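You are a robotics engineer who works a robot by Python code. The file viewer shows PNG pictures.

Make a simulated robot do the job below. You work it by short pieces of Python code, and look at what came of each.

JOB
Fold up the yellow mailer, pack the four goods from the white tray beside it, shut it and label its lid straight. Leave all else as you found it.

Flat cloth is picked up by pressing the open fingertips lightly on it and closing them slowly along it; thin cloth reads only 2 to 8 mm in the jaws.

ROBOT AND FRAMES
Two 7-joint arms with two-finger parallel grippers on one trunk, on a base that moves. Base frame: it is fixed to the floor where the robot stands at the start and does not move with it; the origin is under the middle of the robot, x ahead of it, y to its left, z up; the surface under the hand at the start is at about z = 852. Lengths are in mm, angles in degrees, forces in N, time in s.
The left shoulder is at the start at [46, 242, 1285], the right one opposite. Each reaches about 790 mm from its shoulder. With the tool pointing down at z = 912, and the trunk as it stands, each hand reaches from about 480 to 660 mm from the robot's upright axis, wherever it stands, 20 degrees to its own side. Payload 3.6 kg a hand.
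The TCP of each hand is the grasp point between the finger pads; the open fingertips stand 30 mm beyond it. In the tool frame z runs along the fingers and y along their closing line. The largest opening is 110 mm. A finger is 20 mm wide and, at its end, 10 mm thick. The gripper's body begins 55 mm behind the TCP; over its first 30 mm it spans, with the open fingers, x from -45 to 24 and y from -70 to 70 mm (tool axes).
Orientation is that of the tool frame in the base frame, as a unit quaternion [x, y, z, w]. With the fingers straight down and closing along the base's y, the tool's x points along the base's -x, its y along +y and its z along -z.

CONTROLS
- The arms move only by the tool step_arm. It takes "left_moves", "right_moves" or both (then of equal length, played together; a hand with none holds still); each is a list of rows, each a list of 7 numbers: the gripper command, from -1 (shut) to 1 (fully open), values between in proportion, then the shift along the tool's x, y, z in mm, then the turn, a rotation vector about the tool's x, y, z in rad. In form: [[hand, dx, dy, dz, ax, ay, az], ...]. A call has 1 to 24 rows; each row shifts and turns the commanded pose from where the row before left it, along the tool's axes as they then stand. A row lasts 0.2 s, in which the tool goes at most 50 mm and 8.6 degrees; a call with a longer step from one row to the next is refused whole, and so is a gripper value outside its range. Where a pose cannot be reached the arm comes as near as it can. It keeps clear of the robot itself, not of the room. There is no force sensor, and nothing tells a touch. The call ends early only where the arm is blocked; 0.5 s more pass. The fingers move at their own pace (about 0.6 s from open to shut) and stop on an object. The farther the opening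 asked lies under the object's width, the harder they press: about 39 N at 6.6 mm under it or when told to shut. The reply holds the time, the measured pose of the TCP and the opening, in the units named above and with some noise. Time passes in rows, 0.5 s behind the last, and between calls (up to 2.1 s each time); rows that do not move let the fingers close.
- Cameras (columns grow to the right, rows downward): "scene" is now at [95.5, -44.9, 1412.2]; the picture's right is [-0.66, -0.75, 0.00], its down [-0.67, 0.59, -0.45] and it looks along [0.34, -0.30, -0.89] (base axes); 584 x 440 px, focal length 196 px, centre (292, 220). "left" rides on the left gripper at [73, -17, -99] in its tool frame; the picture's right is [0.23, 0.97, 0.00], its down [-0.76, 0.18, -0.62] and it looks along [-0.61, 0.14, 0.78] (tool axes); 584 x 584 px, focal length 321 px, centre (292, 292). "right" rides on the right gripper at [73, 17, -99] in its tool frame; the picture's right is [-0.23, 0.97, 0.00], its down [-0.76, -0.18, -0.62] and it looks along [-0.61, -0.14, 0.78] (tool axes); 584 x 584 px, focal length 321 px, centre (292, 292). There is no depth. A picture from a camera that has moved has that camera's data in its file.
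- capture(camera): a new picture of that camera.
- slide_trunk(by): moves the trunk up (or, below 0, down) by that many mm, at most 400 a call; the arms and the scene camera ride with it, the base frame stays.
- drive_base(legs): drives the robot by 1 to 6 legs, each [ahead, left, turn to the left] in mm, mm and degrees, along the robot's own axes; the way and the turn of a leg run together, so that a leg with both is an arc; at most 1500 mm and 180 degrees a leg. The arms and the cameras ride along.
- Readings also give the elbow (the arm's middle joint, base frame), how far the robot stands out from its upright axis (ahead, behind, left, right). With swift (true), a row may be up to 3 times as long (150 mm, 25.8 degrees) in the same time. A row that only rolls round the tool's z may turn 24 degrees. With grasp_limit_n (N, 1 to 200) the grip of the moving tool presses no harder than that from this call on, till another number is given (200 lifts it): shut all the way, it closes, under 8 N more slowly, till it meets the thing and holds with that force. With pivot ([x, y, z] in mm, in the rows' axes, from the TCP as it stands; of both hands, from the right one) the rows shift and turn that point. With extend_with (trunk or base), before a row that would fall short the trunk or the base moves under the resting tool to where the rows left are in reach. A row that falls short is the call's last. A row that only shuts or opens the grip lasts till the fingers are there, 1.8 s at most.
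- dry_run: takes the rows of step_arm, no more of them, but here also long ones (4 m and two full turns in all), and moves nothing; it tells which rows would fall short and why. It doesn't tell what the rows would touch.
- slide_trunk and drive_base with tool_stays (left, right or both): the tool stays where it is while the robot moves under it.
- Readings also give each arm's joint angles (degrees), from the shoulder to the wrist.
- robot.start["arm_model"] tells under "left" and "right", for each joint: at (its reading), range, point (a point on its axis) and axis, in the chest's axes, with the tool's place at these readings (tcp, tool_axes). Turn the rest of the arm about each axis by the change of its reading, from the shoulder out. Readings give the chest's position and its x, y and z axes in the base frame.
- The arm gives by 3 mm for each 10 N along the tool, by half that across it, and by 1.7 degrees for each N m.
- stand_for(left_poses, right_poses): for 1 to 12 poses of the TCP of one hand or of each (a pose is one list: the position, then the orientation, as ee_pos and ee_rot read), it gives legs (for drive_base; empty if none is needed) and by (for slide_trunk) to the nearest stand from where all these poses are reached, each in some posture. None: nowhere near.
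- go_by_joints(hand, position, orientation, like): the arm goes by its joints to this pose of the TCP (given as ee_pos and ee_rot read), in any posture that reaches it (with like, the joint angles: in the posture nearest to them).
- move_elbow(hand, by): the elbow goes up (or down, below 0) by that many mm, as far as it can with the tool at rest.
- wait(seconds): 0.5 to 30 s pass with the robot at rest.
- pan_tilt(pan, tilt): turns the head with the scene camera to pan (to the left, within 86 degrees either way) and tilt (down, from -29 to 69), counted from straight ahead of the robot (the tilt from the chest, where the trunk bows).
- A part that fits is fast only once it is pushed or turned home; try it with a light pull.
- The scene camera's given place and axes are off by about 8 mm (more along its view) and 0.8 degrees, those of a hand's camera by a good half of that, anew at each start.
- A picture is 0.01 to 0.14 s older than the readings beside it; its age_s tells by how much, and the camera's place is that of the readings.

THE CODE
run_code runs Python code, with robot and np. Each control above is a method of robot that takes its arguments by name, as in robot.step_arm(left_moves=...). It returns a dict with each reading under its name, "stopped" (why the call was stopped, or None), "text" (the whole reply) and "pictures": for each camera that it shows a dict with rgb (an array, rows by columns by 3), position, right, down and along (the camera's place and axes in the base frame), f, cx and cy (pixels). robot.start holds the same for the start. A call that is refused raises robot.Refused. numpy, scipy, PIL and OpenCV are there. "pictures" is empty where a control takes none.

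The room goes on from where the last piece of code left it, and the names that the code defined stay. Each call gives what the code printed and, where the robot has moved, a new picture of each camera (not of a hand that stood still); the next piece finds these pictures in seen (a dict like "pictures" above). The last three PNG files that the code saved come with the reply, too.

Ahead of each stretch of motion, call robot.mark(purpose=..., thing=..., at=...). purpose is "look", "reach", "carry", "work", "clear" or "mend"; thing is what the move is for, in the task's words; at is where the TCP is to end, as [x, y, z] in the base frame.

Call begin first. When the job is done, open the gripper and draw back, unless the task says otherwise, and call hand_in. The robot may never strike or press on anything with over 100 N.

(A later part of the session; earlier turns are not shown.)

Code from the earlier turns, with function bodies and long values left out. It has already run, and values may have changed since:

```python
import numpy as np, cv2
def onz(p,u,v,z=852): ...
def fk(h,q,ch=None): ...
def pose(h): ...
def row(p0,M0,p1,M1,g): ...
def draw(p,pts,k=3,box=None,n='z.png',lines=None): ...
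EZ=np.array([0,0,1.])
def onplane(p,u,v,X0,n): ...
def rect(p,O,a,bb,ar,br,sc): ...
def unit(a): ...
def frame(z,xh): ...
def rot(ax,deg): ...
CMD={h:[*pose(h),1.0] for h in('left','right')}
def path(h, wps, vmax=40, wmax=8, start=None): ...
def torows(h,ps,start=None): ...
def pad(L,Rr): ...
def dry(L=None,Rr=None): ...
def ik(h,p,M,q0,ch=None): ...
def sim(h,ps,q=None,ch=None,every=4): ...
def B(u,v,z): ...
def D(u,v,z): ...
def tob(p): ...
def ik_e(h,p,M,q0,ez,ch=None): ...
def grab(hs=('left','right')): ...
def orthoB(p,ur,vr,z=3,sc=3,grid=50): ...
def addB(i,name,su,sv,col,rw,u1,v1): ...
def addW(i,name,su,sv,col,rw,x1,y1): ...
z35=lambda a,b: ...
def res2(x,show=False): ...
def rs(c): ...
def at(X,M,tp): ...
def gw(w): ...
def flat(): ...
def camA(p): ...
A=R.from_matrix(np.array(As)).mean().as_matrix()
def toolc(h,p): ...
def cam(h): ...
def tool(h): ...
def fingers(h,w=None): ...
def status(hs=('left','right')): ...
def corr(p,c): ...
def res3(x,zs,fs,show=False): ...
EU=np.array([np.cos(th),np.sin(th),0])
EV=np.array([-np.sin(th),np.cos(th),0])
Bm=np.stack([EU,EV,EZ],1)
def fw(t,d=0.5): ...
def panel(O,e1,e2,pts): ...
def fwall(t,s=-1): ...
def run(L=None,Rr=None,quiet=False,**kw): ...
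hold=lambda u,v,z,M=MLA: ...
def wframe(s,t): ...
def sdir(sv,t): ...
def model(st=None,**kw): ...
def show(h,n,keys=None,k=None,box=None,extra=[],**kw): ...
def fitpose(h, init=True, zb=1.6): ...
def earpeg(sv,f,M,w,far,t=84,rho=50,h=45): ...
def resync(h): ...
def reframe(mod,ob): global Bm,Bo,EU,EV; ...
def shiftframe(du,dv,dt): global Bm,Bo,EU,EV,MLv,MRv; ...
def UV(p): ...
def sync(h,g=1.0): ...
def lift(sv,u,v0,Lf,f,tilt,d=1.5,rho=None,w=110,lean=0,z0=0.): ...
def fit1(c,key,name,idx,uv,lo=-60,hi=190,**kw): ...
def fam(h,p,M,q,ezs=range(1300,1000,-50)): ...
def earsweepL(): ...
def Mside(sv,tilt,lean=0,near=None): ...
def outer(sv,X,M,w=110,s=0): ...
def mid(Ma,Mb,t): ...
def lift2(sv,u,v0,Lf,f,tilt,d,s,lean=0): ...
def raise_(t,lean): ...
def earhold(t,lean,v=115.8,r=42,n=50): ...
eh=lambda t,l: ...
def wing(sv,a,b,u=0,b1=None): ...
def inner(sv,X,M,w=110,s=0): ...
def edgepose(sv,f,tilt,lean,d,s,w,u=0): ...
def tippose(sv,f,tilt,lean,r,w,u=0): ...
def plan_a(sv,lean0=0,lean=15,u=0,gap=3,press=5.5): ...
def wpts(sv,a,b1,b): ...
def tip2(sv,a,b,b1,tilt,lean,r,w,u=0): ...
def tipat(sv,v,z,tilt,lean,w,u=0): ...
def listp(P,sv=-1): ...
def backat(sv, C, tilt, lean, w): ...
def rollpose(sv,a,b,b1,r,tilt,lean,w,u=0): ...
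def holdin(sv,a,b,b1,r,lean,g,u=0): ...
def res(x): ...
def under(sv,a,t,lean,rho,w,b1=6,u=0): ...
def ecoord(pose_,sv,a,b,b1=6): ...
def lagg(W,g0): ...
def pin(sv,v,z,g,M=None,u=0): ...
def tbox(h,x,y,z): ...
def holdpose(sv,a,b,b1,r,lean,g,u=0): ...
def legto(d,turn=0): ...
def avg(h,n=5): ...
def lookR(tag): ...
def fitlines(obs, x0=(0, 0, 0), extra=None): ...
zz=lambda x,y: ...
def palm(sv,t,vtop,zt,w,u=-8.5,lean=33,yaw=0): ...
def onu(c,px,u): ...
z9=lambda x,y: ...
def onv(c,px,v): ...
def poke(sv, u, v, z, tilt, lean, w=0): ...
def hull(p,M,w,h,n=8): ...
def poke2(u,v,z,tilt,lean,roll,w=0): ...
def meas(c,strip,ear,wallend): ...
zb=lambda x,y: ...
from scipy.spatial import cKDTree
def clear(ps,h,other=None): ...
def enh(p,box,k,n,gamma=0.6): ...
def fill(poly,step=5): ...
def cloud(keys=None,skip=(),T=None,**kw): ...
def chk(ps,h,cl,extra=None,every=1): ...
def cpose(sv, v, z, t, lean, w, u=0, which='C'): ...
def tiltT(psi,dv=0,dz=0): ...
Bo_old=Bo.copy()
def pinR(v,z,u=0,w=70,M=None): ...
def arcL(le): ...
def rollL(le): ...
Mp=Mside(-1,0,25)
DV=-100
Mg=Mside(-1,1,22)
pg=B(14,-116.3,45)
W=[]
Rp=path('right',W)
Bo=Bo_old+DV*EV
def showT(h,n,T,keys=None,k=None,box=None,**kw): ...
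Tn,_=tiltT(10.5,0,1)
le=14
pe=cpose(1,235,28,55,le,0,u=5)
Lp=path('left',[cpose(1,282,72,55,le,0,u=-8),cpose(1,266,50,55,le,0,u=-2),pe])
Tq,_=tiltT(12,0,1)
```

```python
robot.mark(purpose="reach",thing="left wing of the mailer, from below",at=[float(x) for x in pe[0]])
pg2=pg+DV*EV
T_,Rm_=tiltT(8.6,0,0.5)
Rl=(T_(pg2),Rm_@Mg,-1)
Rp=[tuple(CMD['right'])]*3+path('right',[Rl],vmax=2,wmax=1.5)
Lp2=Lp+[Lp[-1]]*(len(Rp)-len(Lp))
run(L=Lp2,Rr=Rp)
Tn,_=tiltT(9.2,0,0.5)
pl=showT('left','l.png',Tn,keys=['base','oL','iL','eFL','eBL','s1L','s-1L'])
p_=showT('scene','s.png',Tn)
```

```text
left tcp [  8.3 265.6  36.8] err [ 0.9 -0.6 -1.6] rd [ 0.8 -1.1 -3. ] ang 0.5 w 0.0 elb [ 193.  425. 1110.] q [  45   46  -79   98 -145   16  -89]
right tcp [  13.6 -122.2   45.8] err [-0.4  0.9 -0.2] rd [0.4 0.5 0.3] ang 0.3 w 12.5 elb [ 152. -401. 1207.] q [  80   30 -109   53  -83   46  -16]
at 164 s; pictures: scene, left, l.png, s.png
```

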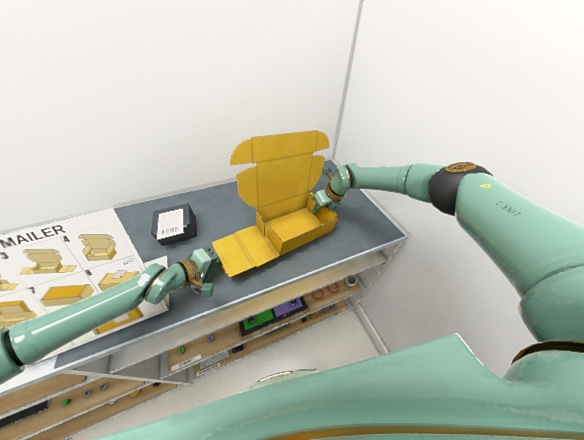

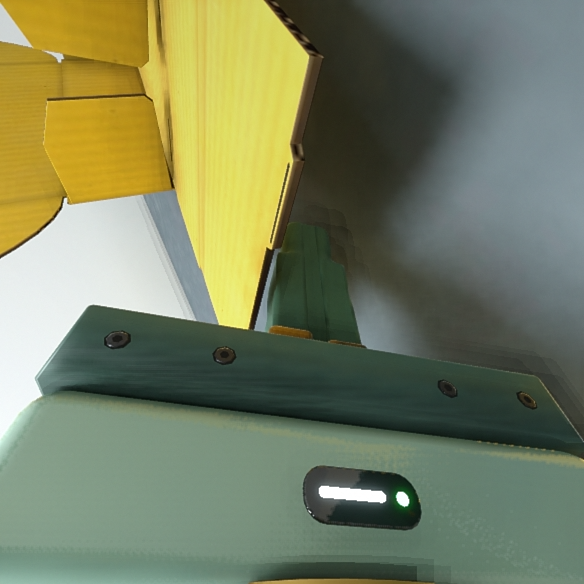

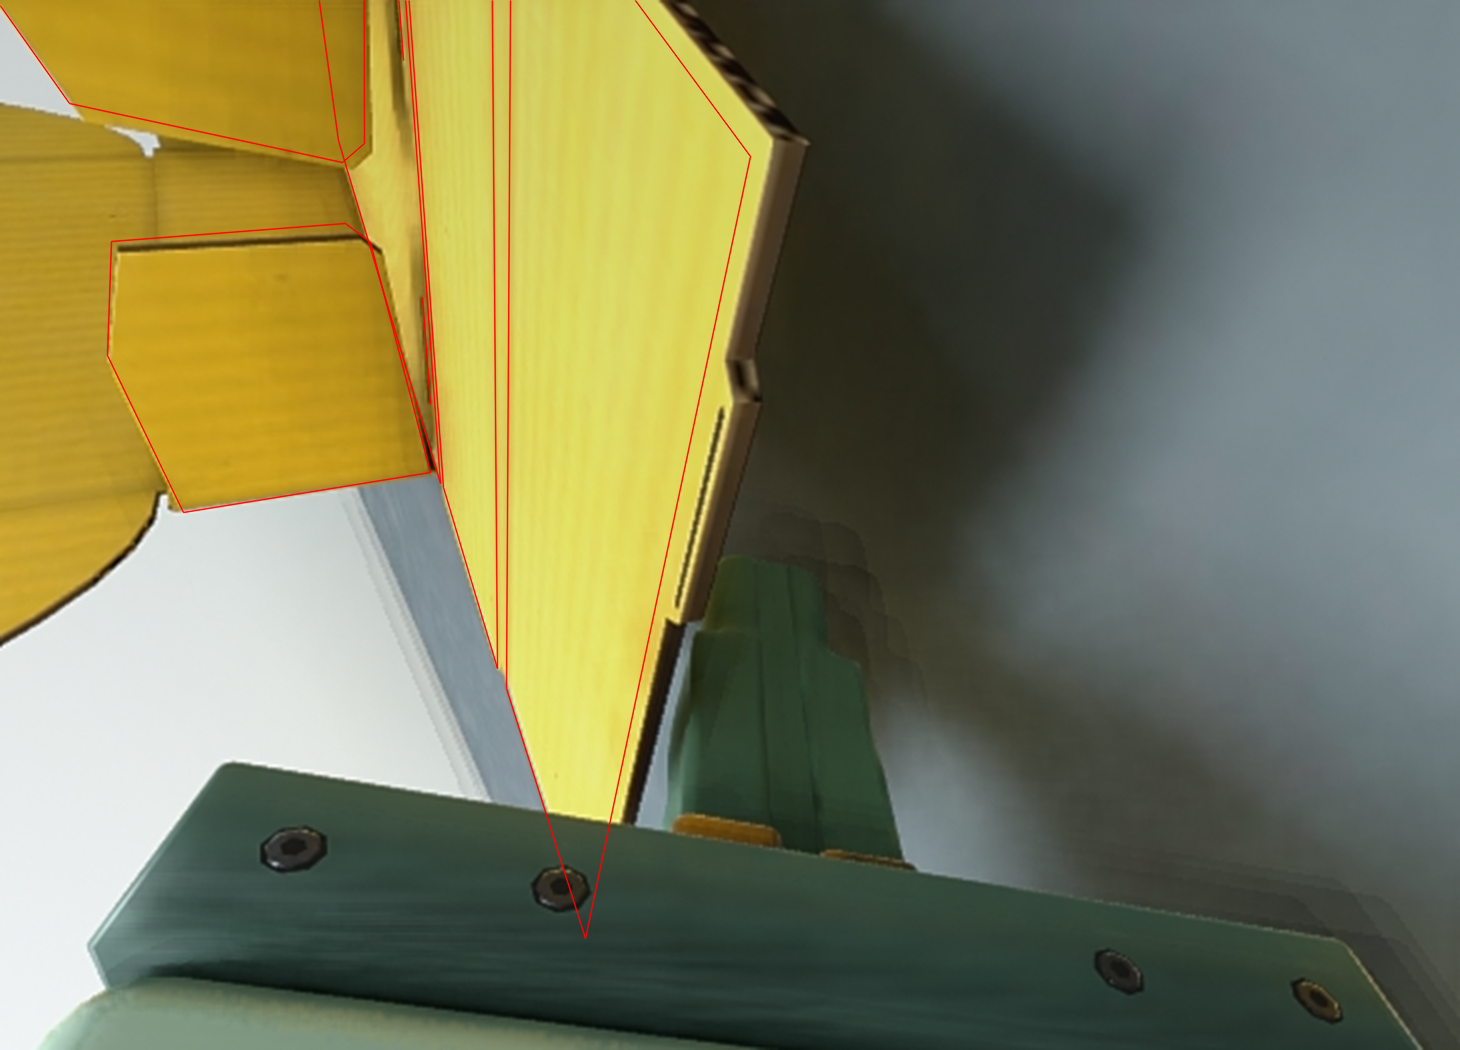

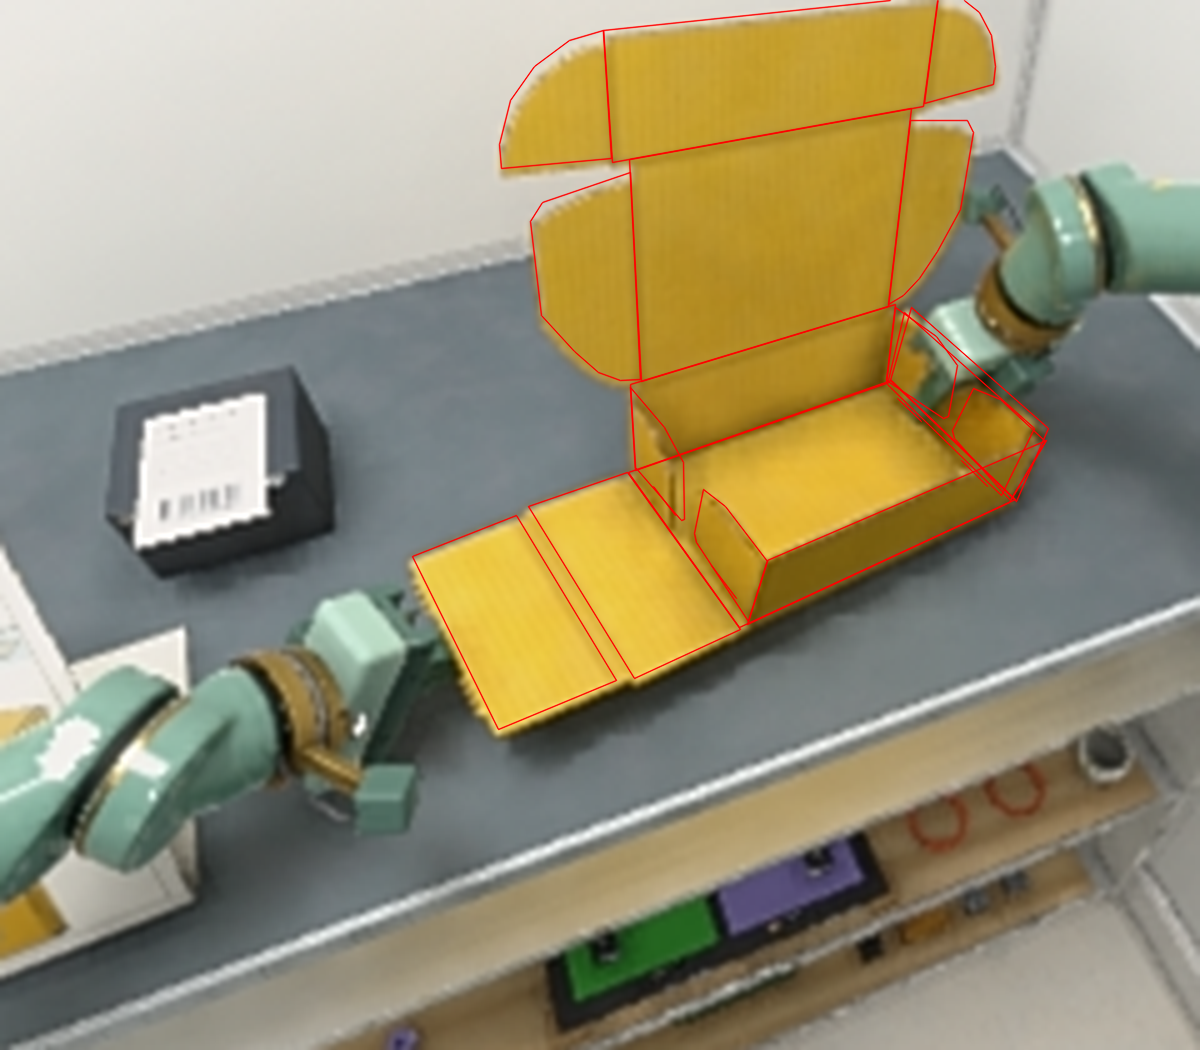

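```python
pr,Mr,_=CMD['right']
zt=Mr[:,2]
pp=(B(18,-25,2.7)-Mp@np.array([-10,0,30.]),Mp,gw(80))
print(np.round(tob(pp[0]),1))
up=lambda p,dz,dv=0:(p[0]+dz*EZ+dv*EV,p[1],p[2])
Rp=[(pr,Mr,gw(36))]
Rp+=path('right',[(B(8,-128,88),Mside(-1,9,23),gw(40)),(B(8,-122,126),Mside(-1,7,24),gw(50)),(B(12,-75,128),Mside(-1,3,25),gw(76)),(B(14,-36,104),Mp,gw(80)),up(pp,32,-2),up(pp,18,-1.5),up(pp,6,-0.5),up(pp,-3),up(pp,-8)],start=Rp[0],vmax=49)
Tn,_=tiltT(8.6,0,0)
chk(Rp,'right',cloud(T=Tn))
sim('right',Rp,every=3)
dry(Rr=Rp)
```

```text
[ 14.4 -25.   34.1]
0 [  14 -123   46] w 36 zmin 10 {'eBR': 0, 'iR': 0, 'oR': 2, 'eFR': 7, 'base': 12}
1 [   8 -128   88] w 40 zmin 52 {'eBR': 1, 'iR': 3, 'oR': 4, 'eFR': 19}
2 [   8 -122  126] w 50 zmin 91 {'iR': 18, 'oR': 19}
3 [ 12 -75 128] w 76 zmin 94 {'iR': 19, 'oR': 25}
4 [ 14 -36 104] w 80 zmin 73 {}
5 [ 14 -27  66] w 80 zmin 35 {'base': 11}
6 [ 14 -26  52] w 80 zmin 21 {'base': 1}
7 [ 14 -25  40] w 80 zmin 9 {'base': 1, 'F': 24}
8 [ 14 -25  31] w 80 zmin 0 {'base': 0, 'F': 20}
9 [ 14 -25  26] w 80 zmin -5 {'base': 1, 'F': 18}
right 2 [  93.   37. -115.   70.  -91.   47.   -2.] e 0.1 elbow [  57. -452. 1266.] wrist [ 321. -431. 1151.]
right 5 [  91.   25. -124.   77. -116.   41.   35.] e 0.0 elbow [ 103. -407. 1253.] wrist [ 325. -315. 1091.]
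right 8 [  86.   22. -124.   71. -117.   38.   35.] e 0.1 elbow [ 108. -397. 1228.] wrist [ 324. -313. 1056.]
right 9 [  85.   22. -124.   71. -117.   37.   35.] e 0.0 elbow [ 108. -395. 1224.] wrist [ 325. -313. 1051.]
dry 10 every row is in reach
at 164 s; pictures: scene
```

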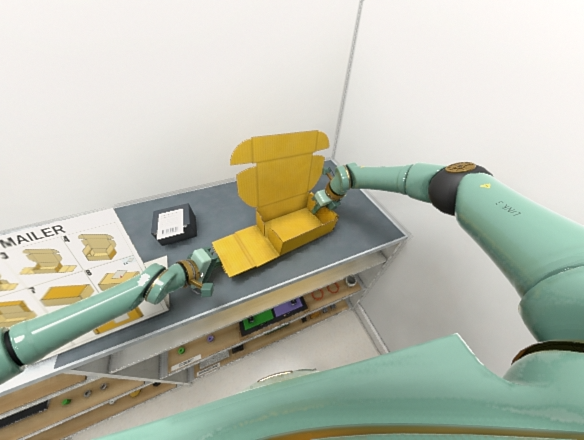

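```python
cl=cloud(T=Tn)
for i in (0,1):
    q=Rp[i]; H=hull(q[0],q[1],(q[2]+1)*55,'right')
    for k in ('iR','oR','eBR'):
        d,j=cKDTree(cl[k]).query(H); a=d.argmin()
        print(i,k,round(d[a],1),np.round(tob(H[a])),np.round(q[1].T@(H[a]-q[0])))
print(np.round([tob(x) for x in model()['iR']]))
print(np.round([tob(x) for x in Tn(model()['iR'])]))
print(np.round(Bm.T@Mr,2), np.round(Bm.T@Mside(-1,9,23),2))
```

```text
0 iR 0.3 [  12. -116.   26.] [-10.  -4.  19.]
0 oR 2.1 [  16. -122.   14.] [-10.   4.  30.]
0 eBR 0.2 [  16. -122.   14.] [-10.   4.  30.]
1 iR 3.0 [  11. -119.   58.] [-10.  -4.  30.]
1 oR 3.8 [  25. -139.   73.] [10. 13. 19.]
1 eBR 1.4 [  20. -128.   60.] [ 0.  4. 30.]
[[ -74. -114.   75.]
 [  74. -114.   75.]
 [  70. -111.    5.]
 [ -70. -111.    5.]
 [ -74. -114.   75.]]
[[ -74. -125.   75.]
 [  74. -125.   75.]
 [  70. -112.    6.]
 [ -70. -112.    6.]
 [ -74. -125.   75.]]
[[ 0.93  0.    0.37]
 [-0.06 -0.99  0.15]
 [ 0.37 -0.17 -0.91]] [[ 0.92 -0.    0.39]
 [-0.06 -0.99  0.14]
 [ 0.39 -0.16 -0.91]]
at 164 s; pictures: none, as the robot has not moved
```

```python
robot.mark(purpose="work",thing="floor of the mailer: hold it down for the left wing",at=[float(x) for x in pp[0]])
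run(Rr=Rp)
prr=show('right','r.png',aL=20)
pl=show('left','l.png',keys=['base','oL','iL','eFL','eBL','s1L','s-1L'],aL=20)
```

```text
right tcp [ 13.6 -24.3  33.4] err [-0.7  0.7  7.3] rd [-0.7  0.1  7.7] ang 0.5 w 79.8 elb [ 176. -372. 1227.] q [  86   23 -123   72 -118   38   36]
at 166 s; pictures: scene, right, r.png, l.png
```

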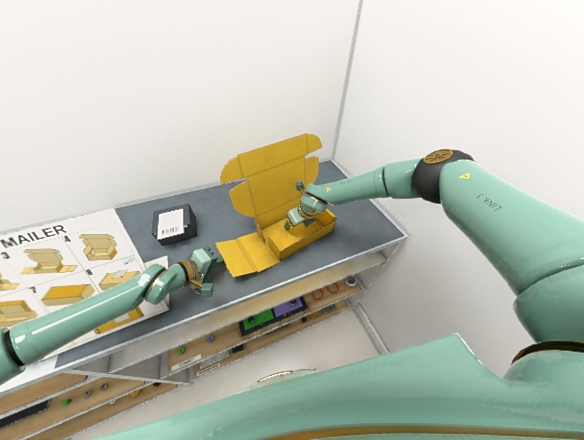

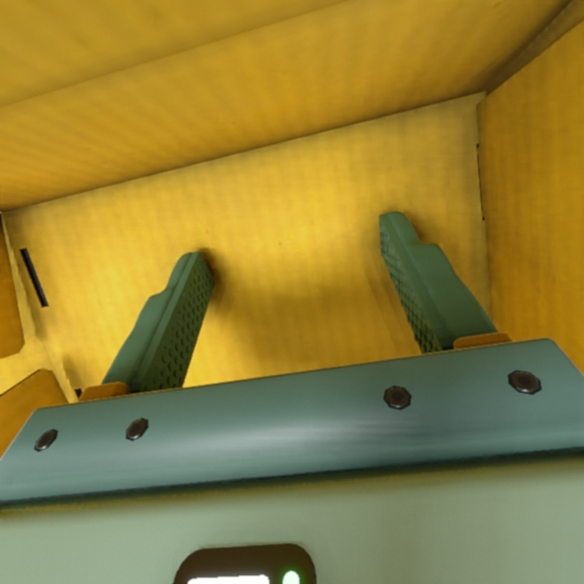

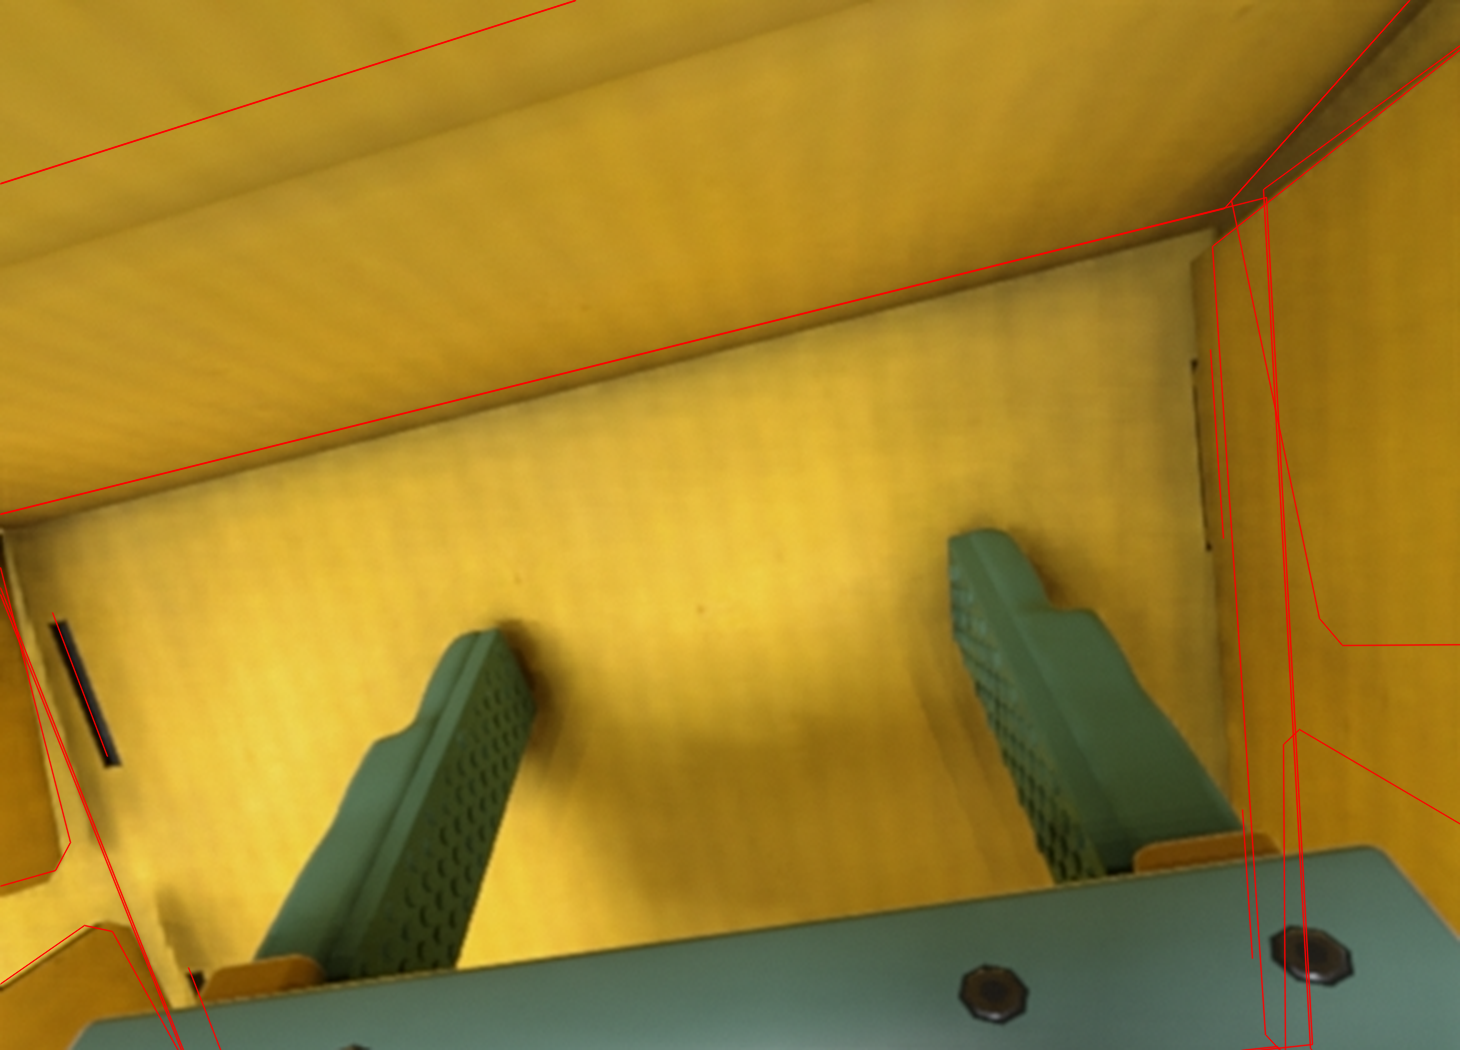

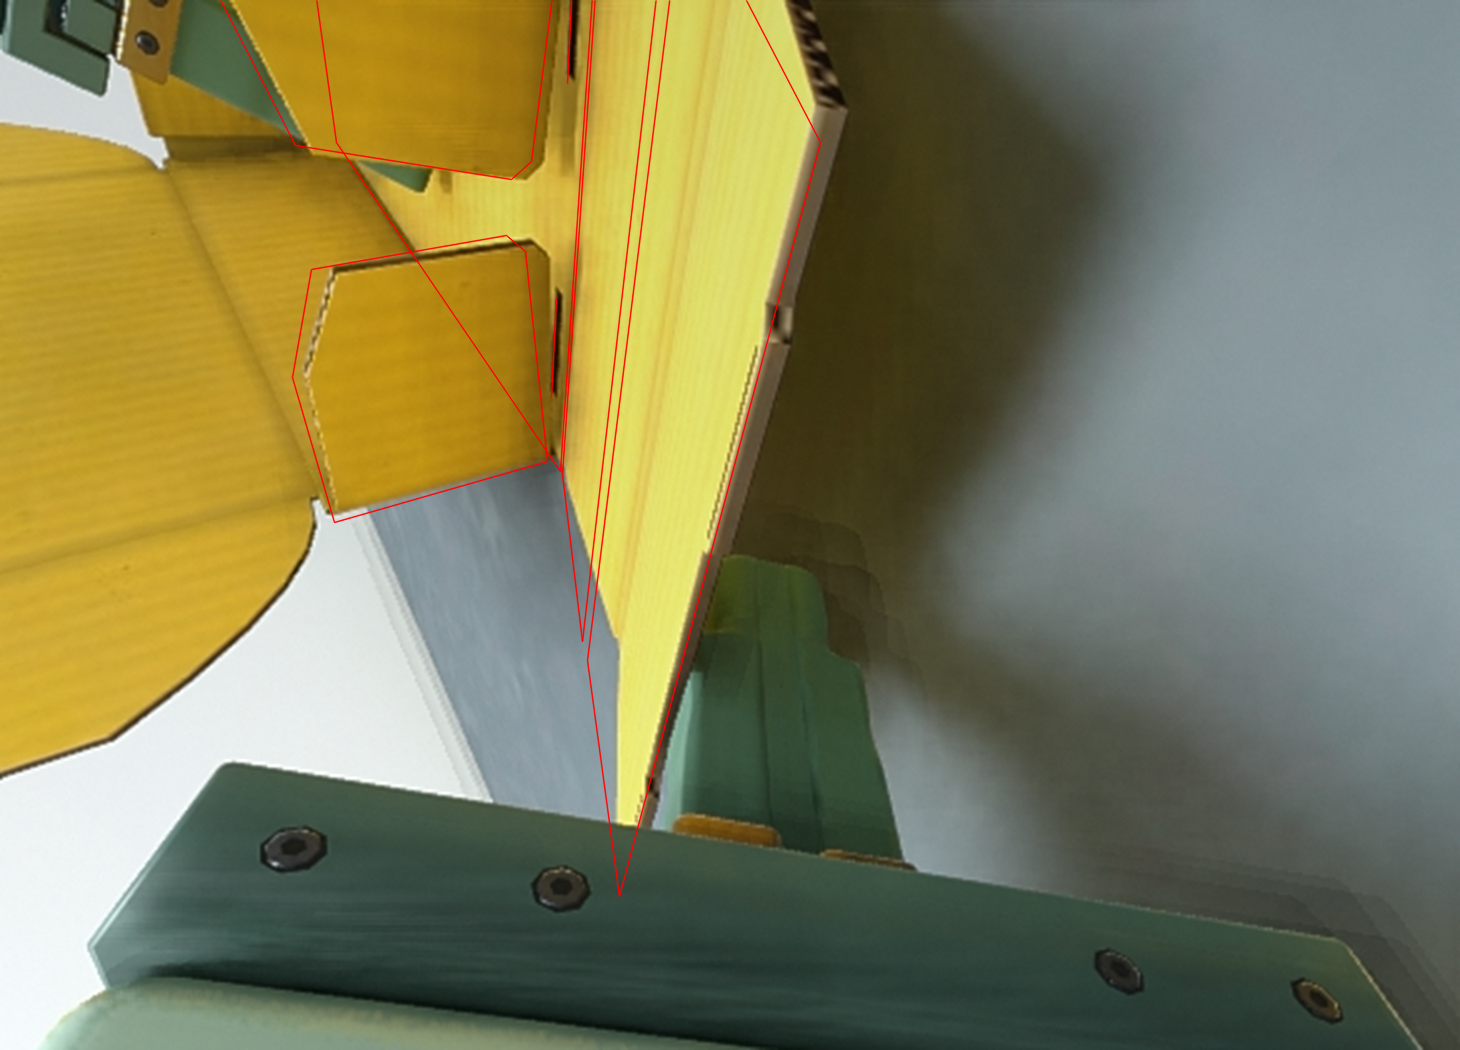

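```python
for xy in [(59,622),(112,767),(1195,362),(1208,548),(1213,228),(20,530),(640,369)]:
    print(xy,np.round(tob(onz(prr,xy[0]/2.5,xy[1]/2.5,854.7)),1))
A=arcL(14)
print([np.round(tob(p[0])) for p in A])
Lp=path('left',A)
print(len(Lp))
dry(L=Lp)
```

```text
Traceback (most recent call last):
  File "code137", line 3, in <module>
    print(xy,np.round(tob(onz(prr,xy[0]/2.5,xy[1]/2.5,854.7)),1))
                          ~~~^^^^^^^^^^^^^^^^^^^^^^^^^^^^^^^
  File "code2", line 7, in onz
    d=ray(p,u,v);o=np.array(p['position']);return o+d*(z-o[2])/d[2]
  File "code2", line 4, in ray
    d=np.array(p['along'])+np.array(p['right'])*(u-p['cx'])/p['f']+np.array(p['down'])*(v-p['cy'])/p['f']
               ~^^^^^^^^^
TypeError: 'NoneType' object is not subscriptable
at 166 s; pictures: none, as the robot has not moved
```

```python
prr=avg('right',6)
for xy in [(59,622),(112,767),(1195,362),(1208,548),(1213,228),(20,530),(640,369)]:
    print(xy,np.round(tob(onz(prr,xy[0]/2.5,xy[1]/2.5,854.7)),1))
A=arcL(14)
print([np.round(tob(p[0])) for p in A])
Lp=path('left',A)
print(len(Lp))
dry(L=Lp)
```

```text
(59, 622) [ 53.6 109.8   2.5]
(112, 767) [ 22.6 110.4   2.5]
(1195, 362) [  54.4 -108.7    2.5]
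(1208, 548) [  23.9 -108.6    2.5]
(1213, 228) [  73.6 -112.8    2.5]
(20, 530) [ 72.3 110.6   2.5]
(640, 369) [ 73.7 -18.    2.5]
[array([  7., 262.,  50.]), array([  7., 256.,  65.]), array([  7., 249.,  76.]), array([  7., 240.,  86.]), array([  7., 229.,  94.]), array([  7., 216.,  99.]), array([  7., 202., 103.]), array([  7., 184., 108.]), array([  7., 165., 109.])]
9
dry 9 every row is in reach
at 166 s; pictures: scene
```

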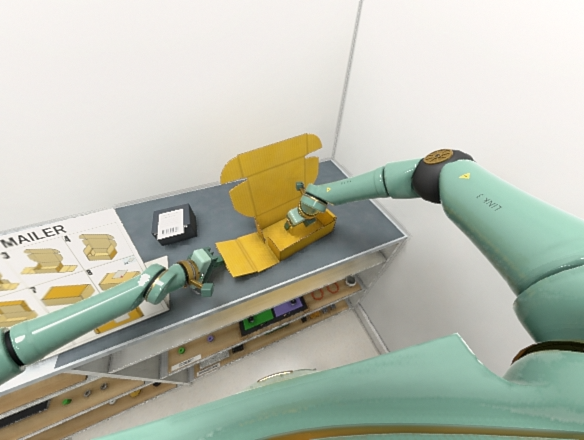

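```python
Bo=Bo-2.5*EU
A=arcL(14)
Lp=path('left',A)
robot.mark(purpose="work",thing="left side wall of the mailer: fold it up",at=[float(x) for x in A[-1][0]])
run(L=Lp)
show('left','l.png',keys=['base','oL','iL','eFL','eBL','s1L','s-1L'],aL=84,bL=25)
show('right','r.png',keys=['base','oL','iL','eFL','eBL','s1L','s-1L'],aL=84,bL=25)
```

```text
left tcp [ 10.7 167.4 108.3] err [ 3.3  2.  -0.8] rd [ 1.1 -0.5  0.4] ang 0.4 w 45.0 elb [ 232.  357. 1105.] q [  52   33  -75   99 -152   36  -88]
at 169 s; pictures: scene, left, l.png, r.png
```

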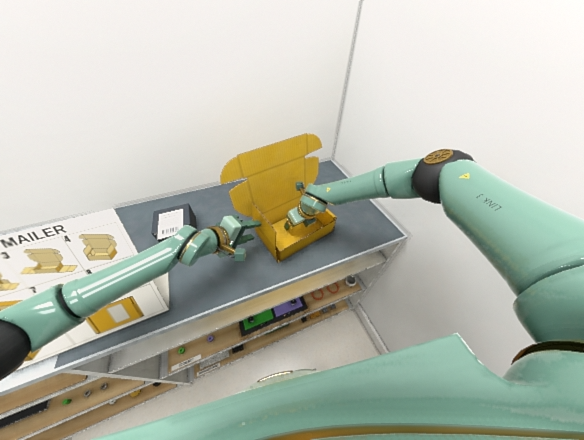

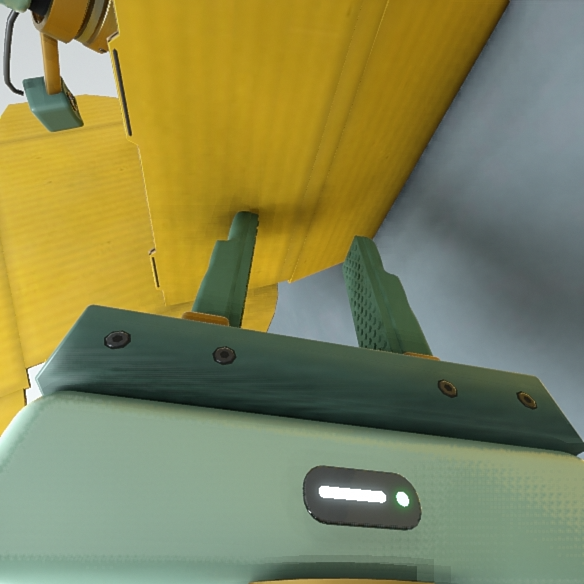

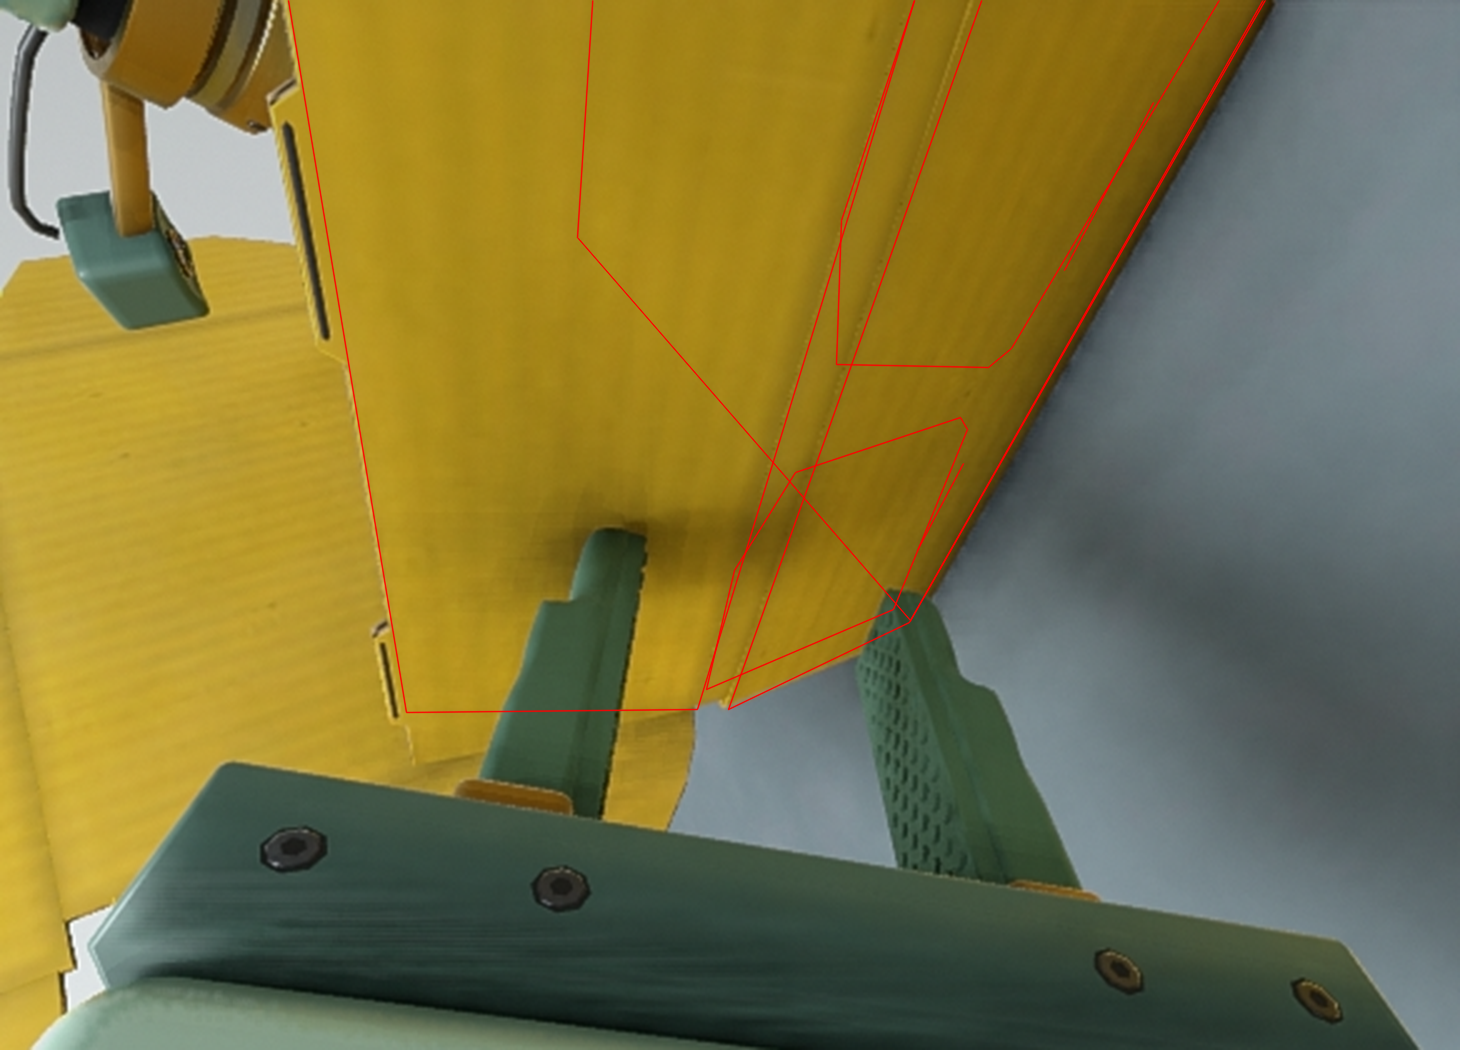

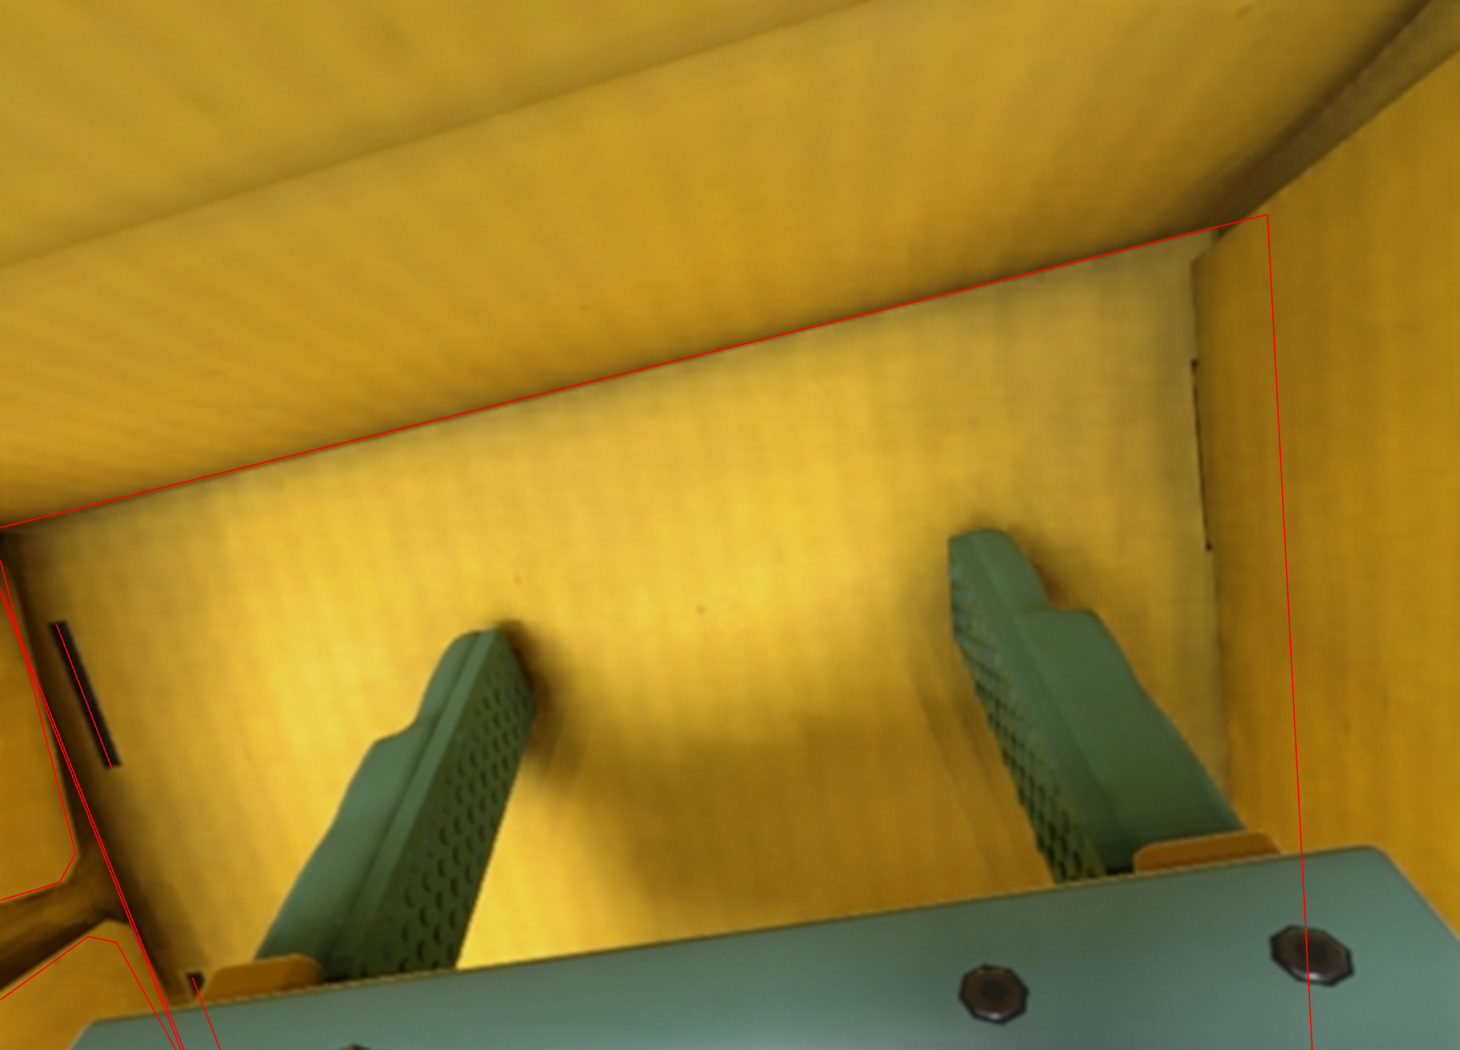

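```python
pl=avg('left',16); prr=avg('right',16)
enh(pl,(95,20,165,155),9,'tab.png',0.8)
enh(prr,(455,125,505,235),11,'tab2.png',0.7)
enh(prr,(5,235,65,320),12,'tab3.png',0.5)
```

```text
at 169 s; pictures: tab.png, tab2.png, tab3.png
```

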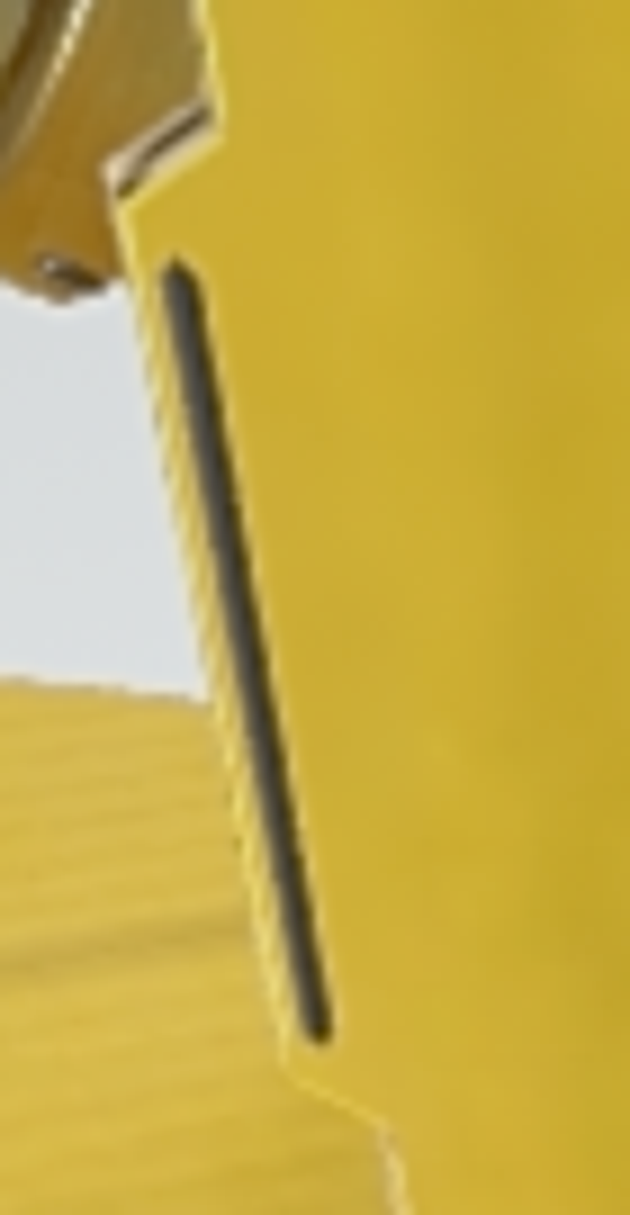

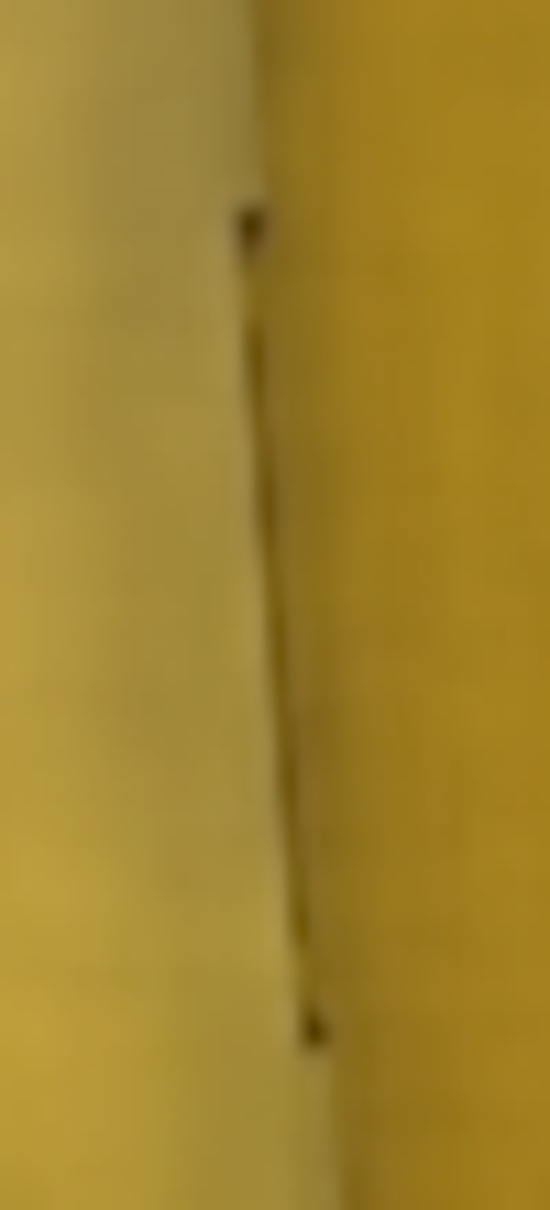

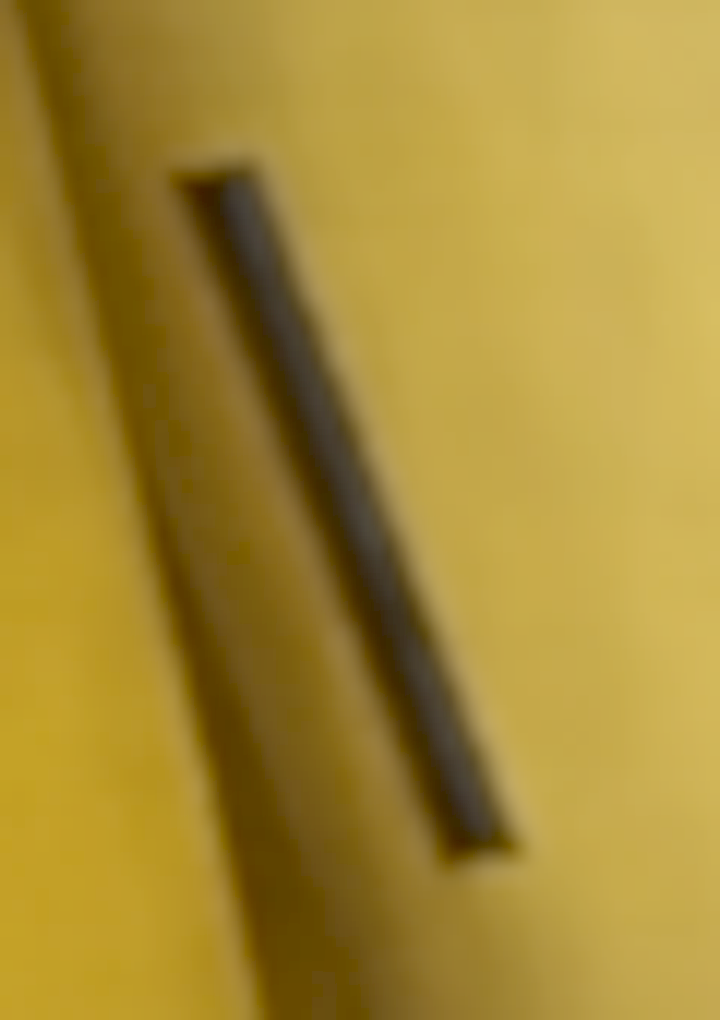

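```python
def rollL2(le=14,u=7):
    W=[cpose(1,107,113,55,le,45,u=u)]
    for t,z0,w,v,l in [(55,62,45,123,le),(45,58,52,122.3,le),(37,56,54,122.3,le),(29,54,54,122.3,le+1),(21,47,52,122.3,le+3),(14,40,48,122.3,le+7),(8,33,41,122.5,le+11),(2,27,33,123,le+14),(-3,24,26,125.2,30)]:
        W.append(cpose(1,v,z0,t,l,w,u=u+ (l-le)*1.0,which='P'))
    return W
W=rollL2()
Lp=path('left',W,wmax=8.4)
pr_,Mr_=pose('right'); HR=hull(pr_,Mr_,80,'right')
chk(Lp,'left',cloud(keys=['F','B','lid','dL','kL','ff']),extra={'R':HR})
fin=cpose(1,127,2,-4,30,17.6,u=23,which='P')
chk([fin],'left',cloud(keys=['F','B','lid','dL','kL','ff']),extra={'R':HR})
sim('left',Lp+[fin],every=2)
dry(L=Lp+[fin])
```

```text
0 [  9 151 105] w 45 zmin 61 {}
1 [  9 136  99] w 45 zmin 54 {}
2 [  9 131  99] w 52 zmin 51 {}
3 [  9 126  99] w 52 zmin 51 {}
4 [  9 120  97] w 54 zmin 50 {}
5 [ 10 114  95] w 54 zmin 49 {}
6 [ 11 109  86] w 52 zmin 44 {}
7 [ 13 107  76] w 48 zmin 38 {}
8 [ 14 107  67] w 41 zmin 32 {'R': 24}
9 [ 16 108  59] w 33 zmin 27 {'R': 20, 'F': 23}
10 [ 17 111  54] w 26 zmin 22 {'F': 14, 'R': 16}
0 [ 17 116  32] w 18 zmin 0 {'F': 4, 'R': 18}
left 1 [  53.   28.  -76.   93. -153.   36.  -88.] e 0.0 elbow [ 296.  280. 1098.] wrist [ 351.   -1. 1057.]
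left 3 [  60.   24.  -80.   91. -152.   48.  -91.] e 0.0 elbow [ 313.  253. 1120.] wrist [ 351.  -31. 1081.]
left 5 [  69.   16.  -88.   84. -150.   65.  -96.] e 0.0 elbow [ 327.  200. 1155.] wrist [ 349.  -85. 1107.]
left 7 [  74.    5.  -97.   73. -153.   78.  -99.] e 0.0 elbow [ 319.  141. 1175.] wrist [ 332. -138. 1101.]
left 9 [  76.   -4. -105.   63. -155.   86. -102.] e 0.0 elbow [ 298.   96. 1181.] wrist [ 315. -175. 1079.]
left 11 [  74.   -9. -109.   55. -156.   87. -105.] e 0.0 elbow [ 281.   78. 1169.] wrist [ 310. -183. 1049.]
dry 12 every row is in reach
at 169 s; pictures: scene
```

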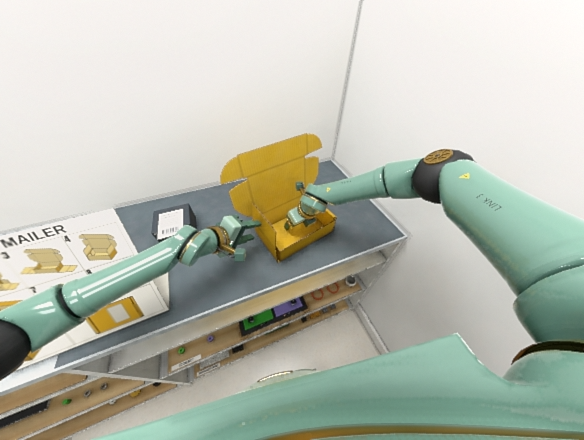

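```python
def rollL2(le=14,u=8):
    W=[cpose(1,107,113,55,le,45,u=u)]
    for t,z0,w,v,l in [(55,62,45,123,le),(48,59,50,122,le),(41,57,53,122,le),(34,55,54,122,le),(27,52,54,122,le+1),(20,46,52,122,le+3),(14,40,48,122,le+7),(8,33,41,122.3,le+11),(2,27,33,123,le+14),(-2,24,25,124.6,30),(-4,23,17,126,30)]:
        W.append(cpose(1,v,z0,t,l,w,u=u+(l-le)*0.15,which='P'))
    return W
W=rollL2()
Lp=path('left',W,wmax=8.4); print(len(Lp))
robot.mark(purpose="work",thing="left inner wall of the mailer: roll it in",at=[float(x) for x in W[-1][0]])
run(L=Lp)
show('left','l.png',keys=['base','oL','iL','s1L','s-1L'],aL=90,bL=178)
prr=avg('right',12); enh(prr,(0,170,130,420),5,'r.png',0.7)
```

```text
12
left tcp [  6.7 114.5  53.9] err [ 2.6 -0.8  0.6] rd [ 2.6 -1.9  0.9] ang 0.6 w 16.1 elb [ 275.  125. 1207.] q [  82   -9 -118   61 -144   84  -97]
at 172 s; pictures: scene, left, l.png, r.png
```

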